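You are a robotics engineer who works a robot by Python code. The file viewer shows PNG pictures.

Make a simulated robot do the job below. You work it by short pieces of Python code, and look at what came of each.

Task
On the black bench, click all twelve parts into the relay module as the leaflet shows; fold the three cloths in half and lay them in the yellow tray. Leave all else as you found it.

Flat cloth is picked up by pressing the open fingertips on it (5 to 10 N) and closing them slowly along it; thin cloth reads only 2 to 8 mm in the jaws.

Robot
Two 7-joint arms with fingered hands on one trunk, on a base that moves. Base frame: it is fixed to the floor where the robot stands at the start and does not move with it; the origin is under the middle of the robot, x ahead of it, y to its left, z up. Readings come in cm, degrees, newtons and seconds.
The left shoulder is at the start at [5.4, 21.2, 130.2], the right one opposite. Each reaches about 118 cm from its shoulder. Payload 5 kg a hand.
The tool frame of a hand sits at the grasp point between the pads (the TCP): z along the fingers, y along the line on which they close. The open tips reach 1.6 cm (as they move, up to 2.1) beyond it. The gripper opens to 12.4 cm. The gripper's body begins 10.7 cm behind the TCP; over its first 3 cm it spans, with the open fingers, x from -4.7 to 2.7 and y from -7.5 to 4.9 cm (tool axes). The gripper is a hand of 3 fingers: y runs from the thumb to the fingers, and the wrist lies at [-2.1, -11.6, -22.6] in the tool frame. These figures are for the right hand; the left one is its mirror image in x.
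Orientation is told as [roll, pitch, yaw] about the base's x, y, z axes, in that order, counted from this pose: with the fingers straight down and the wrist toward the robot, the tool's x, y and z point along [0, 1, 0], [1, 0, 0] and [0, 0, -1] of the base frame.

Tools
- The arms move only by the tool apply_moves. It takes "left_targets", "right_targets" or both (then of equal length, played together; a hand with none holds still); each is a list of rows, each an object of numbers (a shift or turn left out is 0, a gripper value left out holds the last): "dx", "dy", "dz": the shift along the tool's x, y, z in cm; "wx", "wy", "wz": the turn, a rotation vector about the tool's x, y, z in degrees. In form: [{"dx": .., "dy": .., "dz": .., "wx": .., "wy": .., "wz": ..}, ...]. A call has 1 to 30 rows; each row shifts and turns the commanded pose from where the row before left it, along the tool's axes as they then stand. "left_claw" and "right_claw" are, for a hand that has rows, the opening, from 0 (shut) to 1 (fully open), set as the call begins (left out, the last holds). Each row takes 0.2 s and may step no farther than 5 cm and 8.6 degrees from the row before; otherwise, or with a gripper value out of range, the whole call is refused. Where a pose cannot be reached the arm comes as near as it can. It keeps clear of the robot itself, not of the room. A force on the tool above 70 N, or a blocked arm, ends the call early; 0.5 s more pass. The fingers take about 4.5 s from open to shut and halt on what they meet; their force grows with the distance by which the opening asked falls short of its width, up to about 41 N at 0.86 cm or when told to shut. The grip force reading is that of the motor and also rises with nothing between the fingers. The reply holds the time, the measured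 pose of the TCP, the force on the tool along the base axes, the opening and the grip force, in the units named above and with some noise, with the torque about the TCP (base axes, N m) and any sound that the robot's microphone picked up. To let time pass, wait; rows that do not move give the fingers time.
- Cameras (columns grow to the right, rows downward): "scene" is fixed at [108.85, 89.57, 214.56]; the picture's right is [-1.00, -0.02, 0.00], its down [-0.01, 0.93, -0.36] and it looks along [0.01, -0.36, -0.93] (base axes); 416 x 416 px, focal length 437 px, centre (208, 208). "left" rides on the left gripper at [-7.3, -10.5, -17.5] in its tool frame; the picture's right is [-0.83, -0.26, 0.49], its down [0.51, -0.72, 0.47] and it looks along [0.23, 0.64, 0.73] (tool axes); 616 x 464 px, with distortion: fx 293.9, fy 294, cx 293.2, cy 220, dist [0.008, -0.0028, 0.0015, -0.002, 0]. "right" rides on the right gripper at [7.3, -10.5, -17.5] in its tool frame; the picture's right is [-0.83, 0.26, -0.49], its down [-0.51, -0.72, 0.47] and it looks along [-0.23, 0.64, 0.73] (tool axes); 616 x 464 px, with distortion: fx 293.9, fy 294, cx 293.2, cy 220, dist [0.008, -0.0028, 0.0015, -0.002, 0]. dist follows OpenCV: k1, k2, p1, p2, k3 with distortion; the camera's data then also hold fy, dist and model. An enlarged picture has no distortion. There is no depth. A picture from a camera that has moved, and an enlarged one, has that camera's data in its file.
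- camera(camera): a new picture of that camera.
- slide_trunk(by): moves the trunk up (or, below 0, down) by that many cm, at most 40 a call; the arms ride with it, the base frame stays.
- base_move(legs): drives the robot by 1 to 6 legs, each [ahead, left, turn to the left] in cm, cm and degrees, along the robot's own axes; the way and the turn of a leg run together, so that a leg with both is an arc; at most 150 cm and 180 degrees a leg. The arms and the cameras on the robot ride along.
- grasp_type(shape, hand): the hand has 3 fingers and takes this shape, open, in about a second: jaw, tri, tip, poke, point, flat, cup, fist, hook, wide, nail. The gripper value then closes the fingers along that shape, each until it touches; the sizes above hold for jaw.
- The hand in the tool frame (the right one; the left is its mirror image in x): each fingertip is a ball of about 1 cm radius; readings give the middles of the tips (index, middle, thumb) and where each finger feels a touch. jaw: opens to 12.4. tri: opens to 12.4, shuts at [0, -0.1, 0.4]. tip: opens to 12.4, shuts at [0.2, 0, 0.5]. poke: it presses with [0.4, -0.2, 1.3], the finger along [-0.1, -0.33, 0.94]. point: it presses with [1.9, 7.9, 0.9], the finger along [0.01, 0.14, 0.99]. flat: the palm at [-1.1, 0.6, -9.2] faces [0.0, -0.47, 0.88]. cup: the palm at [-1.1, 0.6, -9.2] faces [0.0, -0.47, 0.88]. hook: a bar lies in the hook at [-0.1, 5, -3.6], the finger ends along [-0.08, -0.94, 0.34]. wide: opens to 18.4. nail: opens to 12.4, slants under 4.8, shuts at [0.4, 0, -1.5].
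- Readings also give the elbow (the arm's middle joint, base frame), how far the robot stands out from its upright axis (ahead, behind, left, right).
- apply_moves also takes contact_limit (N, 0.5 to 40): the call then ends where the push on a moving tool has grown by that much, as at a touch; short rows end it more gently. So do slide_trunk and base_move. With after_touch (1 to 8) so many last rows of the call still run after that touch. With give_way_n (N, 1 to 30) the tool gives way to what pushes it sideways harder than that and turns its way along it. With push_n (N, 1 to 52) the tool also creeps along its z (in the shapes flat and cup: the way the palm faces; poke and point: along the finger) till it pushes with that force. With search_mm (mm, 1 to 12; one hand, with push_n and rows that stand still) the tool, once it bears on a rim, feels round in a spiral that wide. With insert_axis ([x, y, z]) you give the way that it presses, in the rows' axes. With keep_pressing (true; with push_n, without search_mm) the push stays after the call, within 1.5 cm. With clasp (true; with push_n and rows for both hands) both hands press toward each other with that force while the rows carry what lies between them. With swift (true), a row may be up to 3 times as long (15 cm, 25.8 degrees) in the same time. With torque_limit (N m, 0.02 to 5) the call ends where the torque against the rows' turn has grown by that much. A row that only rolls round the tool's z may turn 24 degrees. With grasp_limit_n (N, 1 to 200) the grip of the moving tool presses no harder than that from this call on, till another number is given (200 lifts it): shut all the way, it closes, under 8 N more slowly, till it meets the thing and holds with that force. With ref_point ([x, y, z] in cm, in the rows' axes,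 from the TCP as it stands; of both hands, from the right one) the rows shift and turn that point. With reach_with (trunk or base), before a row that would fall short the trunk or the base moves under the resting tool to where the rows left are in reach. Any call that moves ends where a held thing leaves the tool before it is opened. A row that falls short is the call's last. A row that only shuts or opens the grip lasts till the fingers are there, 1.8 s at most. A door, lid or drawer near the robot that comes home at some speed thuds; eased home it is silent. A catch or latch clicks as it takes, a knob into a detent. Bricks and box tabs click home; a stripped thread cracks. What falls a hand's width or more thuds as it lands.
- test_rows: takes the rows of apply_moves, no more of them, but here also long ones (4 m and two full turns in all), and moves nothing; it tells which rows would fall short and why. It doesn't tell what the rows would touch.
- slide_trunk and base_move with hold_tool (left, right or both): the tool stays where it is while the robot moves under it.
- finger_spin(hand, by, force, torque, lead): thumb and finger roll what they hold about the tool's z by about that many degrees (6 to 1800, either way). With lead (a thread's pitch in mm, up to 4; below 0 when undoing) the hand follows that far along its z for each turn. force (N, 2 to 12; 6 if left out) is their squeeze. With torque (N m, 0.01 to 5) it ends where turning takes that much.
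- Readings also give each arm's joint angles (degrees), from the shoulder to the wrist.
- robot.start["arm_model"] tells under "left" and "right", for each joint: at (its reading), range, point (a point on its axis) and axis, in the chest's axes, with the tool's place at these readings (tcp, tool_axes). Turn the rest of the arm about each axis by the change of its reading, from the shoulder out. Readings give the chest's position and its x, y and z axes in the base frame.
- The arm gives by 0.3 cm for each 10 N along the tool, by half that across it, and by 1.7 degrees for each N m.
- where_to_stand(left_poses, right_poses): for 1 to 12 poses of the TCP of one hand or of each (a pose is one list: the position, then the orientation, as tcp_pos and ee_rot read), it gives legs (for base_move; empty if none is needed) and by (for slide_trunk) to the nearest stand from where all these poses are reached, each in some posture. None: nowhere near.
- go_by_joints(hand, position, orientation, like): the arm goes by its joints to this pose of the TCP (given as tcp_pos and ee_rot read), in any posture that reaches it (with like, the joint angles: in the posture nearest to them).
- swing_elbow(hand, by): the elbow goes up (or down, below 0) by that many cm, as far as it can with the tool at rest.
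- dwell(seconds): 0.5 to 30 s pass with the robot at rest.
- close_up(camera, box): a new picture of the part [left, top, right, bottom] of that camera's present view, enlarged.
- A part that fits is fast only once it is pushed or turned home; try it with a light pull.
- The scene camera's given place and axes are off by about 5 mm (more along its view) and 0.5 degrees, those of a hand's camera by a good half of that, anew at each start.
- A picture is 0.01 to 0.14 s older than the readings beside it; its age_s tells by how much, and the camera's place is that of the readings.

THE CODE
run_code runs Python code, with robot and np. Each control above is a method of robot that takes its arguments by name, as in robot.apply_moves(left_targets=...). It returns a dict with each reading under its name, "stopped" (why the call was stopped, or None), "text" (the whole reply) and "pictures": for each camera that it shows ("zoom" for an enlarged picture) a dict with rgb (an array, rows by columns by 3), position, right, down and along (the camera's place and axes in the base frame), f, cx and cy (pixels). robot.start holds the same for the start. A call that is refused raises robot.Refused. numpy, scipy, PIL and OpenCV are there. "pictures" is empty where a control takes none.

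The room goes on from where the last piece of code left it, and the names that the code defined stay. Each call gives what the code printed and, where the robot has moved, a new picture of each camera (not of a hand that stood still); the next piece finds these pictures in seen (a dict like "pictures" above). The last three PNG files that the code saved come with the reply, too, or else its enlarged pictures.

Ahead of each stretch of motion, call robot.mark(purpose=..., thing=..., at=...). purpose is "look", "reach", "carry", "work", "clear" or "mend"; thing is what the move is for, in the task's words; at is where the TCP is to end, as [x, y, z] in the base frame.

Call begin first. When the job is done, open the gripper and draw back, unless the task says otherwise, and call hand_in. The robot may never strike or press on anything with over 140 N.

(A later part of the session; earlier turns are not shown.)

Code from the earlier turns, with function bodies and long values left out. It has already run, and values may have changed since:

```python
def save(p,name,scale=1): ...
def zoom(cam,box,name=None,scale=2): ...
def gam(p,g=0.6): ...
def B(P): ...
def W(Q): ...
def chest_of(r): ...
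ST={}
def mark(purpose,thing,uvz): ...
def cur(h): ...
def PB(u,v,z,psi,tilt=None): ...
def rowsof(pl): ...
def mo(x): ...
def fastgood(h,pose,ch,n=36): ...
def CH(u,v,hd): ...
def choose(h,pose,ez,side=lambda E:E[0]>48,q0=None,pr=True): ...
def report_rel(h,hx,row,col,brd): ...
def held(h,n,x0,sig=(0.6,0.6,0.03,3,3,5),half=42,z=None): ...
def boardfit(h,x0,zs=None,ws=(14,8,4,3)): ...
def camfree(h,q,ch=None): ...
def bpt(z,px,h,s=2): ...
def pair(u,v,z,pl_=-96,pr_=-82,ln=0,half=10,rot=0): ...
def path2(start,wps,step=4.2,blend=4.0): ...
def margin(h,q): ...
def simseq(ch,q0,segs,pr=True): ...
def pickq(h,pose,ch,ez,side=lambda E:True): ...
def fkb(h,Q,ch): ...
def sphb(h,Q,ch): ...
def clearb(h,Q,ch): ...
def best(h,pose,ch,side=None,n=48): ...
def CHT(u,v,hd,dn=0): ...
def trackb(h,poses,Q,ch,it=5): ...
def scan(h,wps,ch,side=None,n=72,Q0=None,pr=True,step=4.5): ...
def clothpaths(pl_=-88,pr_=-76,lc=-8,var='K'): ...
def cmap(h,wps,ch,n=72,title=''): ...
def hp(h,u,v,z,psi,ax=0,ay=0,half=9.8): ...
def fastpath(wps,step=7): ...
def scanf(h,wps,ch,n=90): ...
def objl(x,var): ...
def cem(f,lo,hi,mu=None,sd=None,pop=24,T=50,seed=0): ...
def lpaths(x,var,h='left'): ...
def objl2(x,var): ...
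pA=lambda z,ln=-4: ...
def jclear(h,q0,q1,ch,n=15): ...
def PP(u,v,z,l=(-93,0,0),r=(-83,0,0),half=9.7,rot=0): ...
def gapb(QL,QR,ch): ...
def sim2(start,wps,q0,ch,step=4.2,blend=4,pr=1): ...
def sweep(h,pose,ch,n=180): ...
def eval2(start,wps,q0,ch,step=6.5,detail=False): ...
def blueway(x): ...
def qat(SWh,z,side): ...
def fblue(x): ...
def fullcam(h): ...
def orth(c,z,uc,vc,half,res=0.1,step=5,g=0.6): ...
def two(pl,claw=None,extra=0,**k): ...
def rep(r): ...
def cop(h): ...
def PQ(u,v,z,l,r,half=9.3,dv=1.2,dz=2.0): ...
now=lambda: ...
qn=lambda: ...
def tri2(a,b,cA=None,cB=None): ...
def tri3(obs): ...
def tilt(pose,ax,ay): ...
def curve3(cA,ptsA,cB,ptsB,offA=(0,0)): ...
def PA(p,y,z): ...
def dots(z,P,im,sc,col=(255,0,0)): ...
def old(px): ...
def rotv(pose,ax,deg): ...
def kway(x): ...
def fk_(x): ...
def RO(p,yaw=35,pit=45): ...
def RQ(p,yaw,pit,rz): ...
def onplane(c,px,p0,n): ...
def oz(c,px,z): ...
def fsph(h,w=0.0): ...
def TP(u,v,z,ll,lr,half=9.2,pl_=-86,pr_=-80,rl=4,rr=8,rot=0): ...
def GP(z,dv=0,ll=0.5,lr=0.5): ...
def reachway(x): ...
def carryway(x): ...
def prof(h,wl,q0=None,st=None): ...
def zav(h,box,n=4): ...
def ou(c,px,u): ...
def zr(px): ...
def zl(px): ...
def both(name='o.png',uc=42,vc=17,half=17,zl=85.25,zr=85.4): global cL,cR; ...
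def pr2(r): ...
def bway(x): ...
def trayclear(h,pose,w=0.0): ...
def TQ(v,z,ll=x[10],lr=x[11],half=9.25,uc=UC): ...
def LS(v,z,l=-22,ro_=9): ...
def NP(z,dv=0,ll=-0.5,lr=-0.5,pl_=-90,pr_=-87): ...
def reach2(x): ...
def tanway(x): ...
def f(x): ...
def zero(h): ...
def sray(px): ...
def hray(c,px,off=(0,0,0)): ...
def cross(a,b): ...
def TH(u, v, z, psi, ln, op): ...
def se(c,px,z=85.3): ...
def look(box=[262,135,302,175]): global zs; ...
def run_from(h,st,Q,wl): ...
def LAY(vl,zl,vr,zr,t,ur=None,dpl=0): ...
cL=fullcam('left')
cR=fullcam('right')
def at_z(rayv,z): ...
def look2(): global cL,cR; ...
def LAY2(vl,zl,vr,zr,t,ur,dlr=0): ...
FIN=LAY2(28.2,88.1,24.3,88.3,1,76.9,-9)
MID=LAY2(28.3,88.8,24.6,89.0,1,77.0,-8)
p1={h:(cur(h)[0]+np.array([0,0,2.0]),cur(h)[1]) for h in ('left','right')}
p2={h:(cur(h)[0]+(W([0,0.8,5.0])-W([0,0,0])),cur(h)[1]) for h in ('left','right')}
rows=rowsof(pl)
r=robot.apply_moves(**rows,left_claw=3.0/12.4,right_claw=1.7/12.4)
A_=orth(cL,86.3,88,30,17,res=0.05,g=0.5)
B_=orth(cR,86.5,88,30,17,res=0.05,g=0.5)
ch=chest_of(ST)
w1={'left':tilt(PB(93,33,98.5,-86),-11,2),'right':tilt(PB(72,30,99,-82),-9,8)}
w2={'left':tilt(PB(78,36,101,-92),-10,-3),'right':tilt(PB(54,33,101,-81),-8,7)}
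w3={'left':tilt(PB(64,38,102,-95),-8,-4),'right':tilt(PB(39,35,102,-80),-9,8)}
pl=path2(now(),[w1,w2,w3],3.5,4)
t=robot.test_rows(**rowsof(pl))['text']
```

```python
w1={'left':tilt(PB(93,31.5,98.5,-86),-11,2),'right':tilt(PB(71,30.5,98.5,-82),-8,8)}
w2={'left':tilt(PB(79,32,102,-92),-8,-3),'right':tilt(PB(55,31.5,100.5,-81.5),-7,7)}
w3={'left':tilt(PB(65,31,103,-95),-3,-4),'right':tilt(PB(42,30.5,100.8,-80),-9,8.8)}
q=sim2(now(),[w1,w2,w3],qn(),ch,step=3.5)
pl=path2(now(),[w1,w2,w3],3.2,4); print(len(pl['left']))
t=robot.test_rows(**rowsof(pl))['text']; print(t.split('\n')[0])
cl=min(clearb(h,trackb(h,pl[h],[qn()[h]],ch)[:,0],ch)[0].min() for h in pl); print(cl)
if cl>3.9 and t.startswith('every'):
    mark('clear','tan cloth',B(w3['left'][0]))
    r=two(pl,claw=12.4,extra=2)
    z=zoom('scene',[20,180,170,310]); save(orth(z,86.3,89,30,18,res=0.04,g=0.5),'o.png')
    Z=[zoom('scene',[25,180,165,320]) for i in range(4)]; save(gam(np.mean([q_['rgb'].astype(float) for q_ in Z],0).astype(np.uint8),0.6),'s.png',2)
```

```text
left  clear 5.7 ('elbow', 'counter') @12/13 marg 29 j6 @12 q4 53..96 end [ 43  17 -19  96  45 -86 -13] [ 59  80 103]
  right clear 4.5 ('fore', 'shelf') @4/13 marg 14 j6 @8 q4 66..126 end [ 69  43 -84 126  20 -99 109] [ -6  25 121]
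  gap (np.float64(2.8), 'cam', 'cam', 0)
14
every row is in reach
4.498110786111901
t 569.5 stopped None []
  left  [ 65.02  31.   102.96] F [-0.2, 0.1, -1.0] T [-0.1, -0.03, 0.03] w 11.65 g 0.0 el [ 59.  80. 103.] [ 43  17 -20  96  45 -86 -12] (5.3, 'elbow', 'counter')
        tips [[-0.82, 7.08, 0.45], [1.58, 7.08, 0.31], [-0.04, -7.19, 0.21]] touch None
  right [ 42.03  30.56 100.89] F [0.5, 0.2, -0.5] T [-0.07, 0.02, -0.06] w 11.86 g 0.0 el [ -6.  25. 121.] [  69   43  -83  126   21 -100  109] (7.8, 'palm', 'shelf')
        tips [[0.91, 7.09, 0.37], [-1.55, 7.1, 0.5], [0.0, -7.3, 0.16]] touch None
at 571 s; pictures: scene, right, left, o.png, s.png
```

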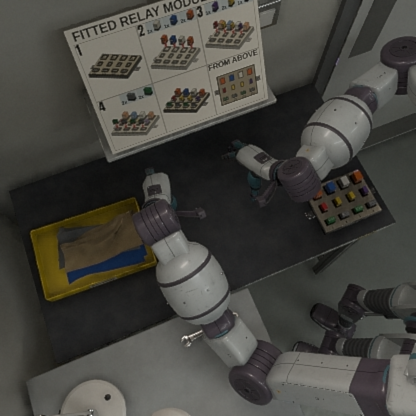

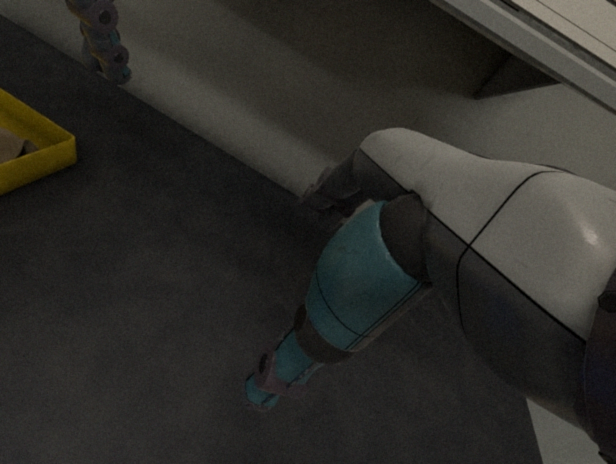

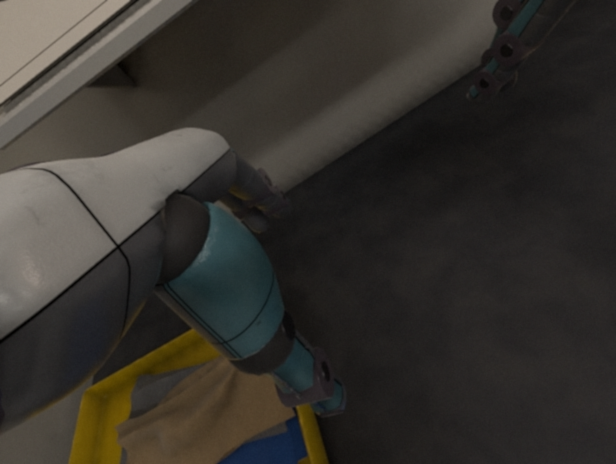

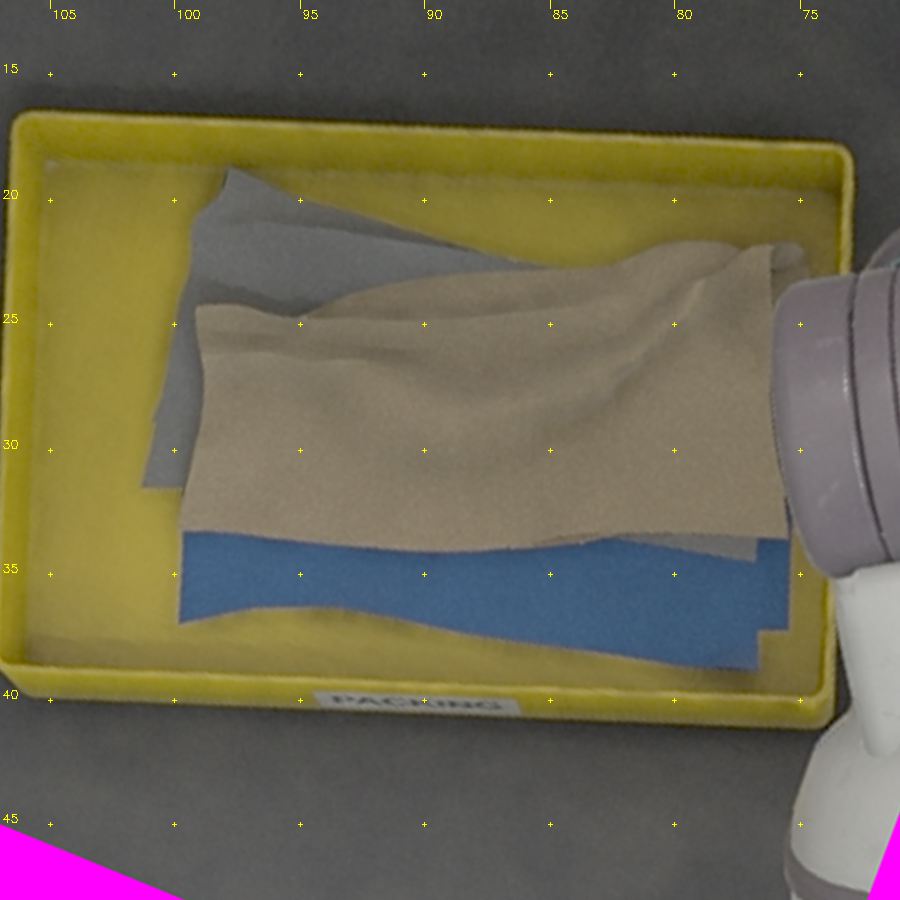

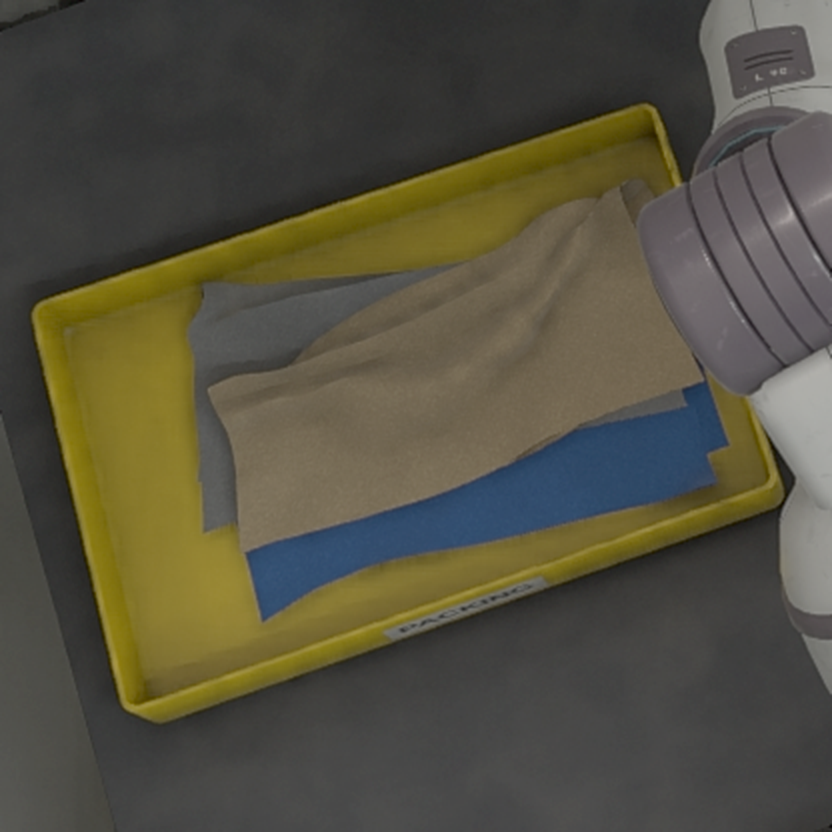

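```python
def zsc(box,n=6): return np.mean([zoom('scene',box)['rgb'].astype(float) for i in range(n)],0).astype(np.uint8)
b1=zsc([300,160,385,245]); b2=zsc([207,52,267,112])
save(np.concatenate([np.array(gam(b1,0.7)),np.array(gam(b2,0.9))],1),'board.png',2)
s0=robot.start['pictures']['scene']['rgb']; s1=robot.camera(camera='scene')['pictures']['scene']['rgb']
save(np.concatenate([np.array(gam(s0,0.7)),np.array(gam(s1,0.7))],1),'cmp.png',2)
a=zav('left',[60,300,340,464],5); save(gam(a.astype(np.uint8),0.55),'l.png',2)
```

```text
at 575 s; pictures: board.png, cmp.png, l.png
```

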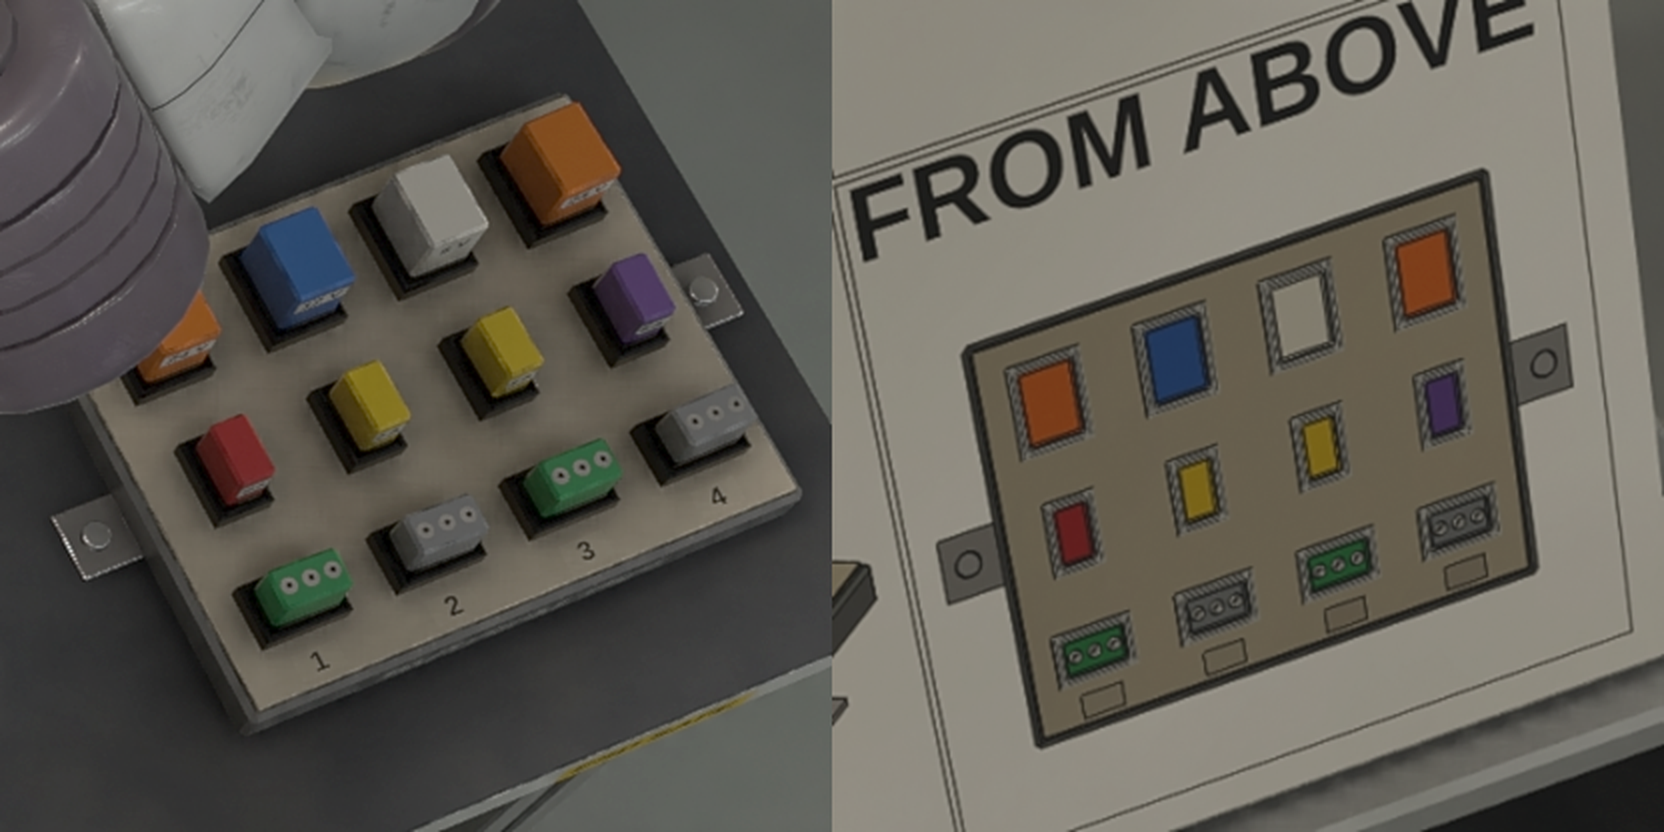

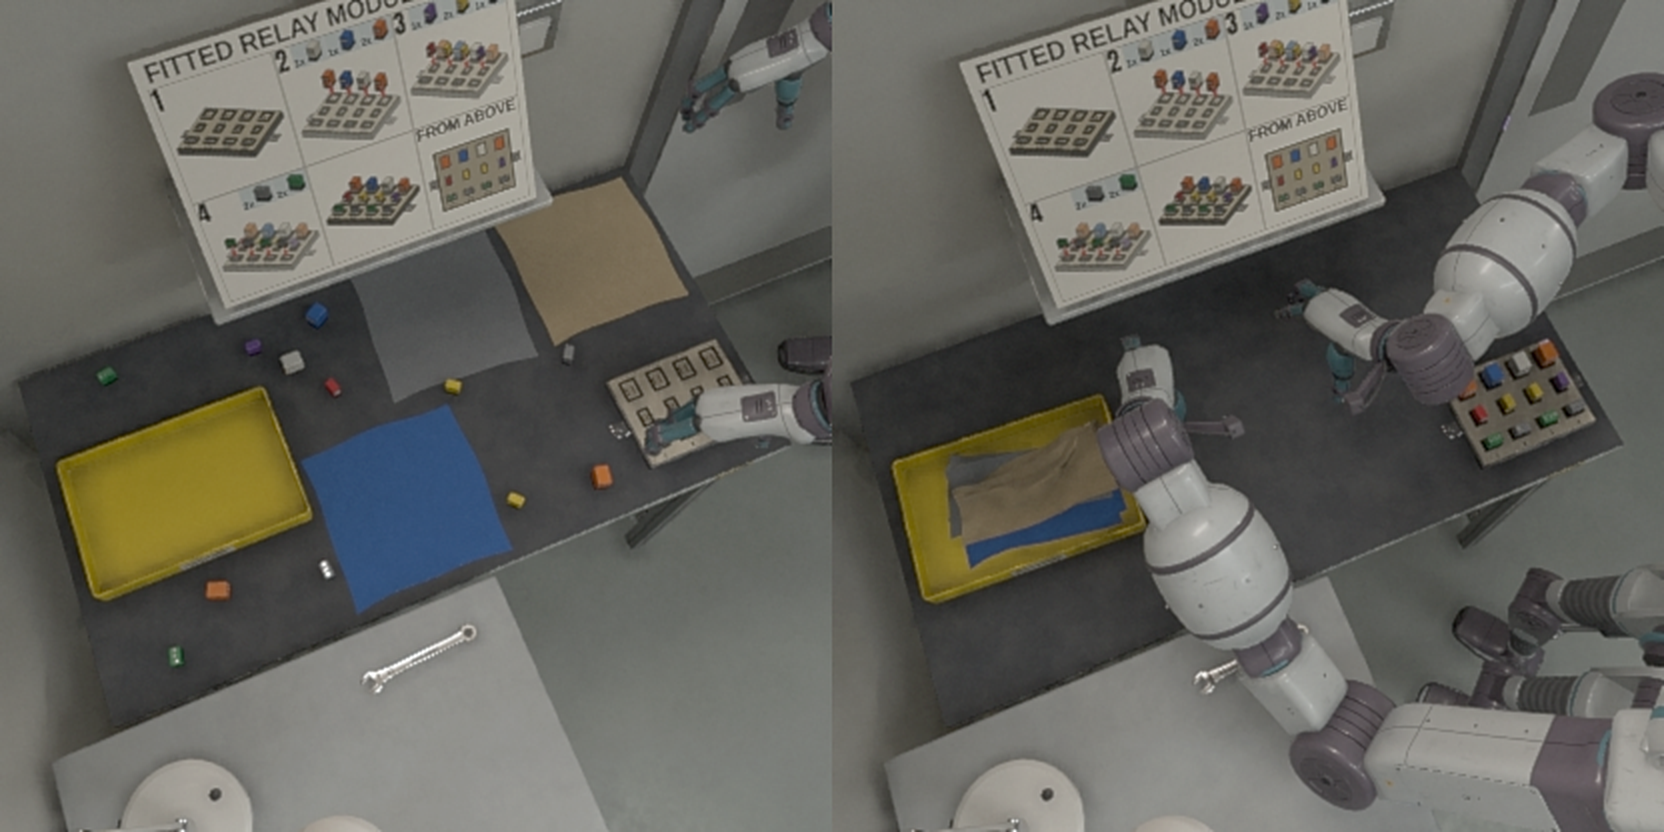

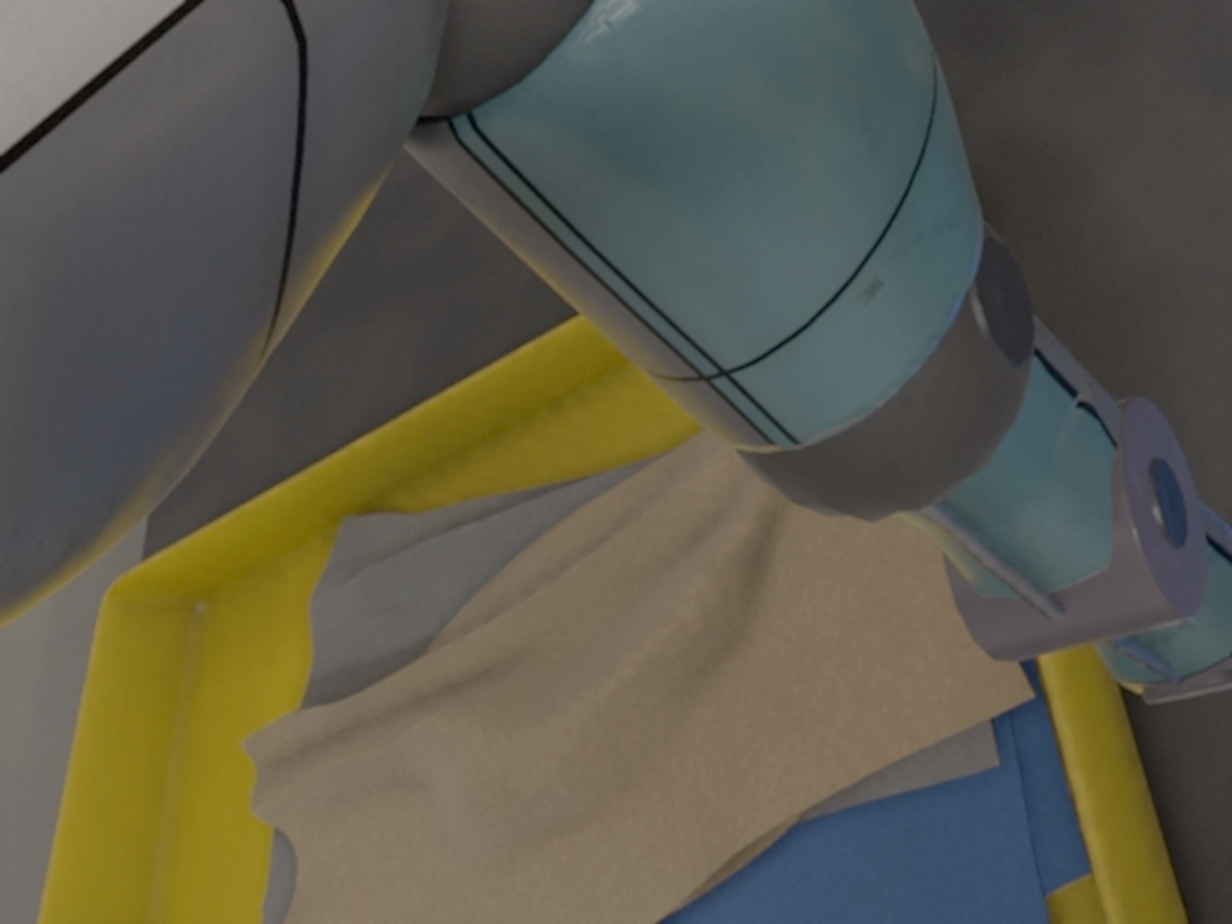

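Request:
hand_in()

```text
Handed in.
```

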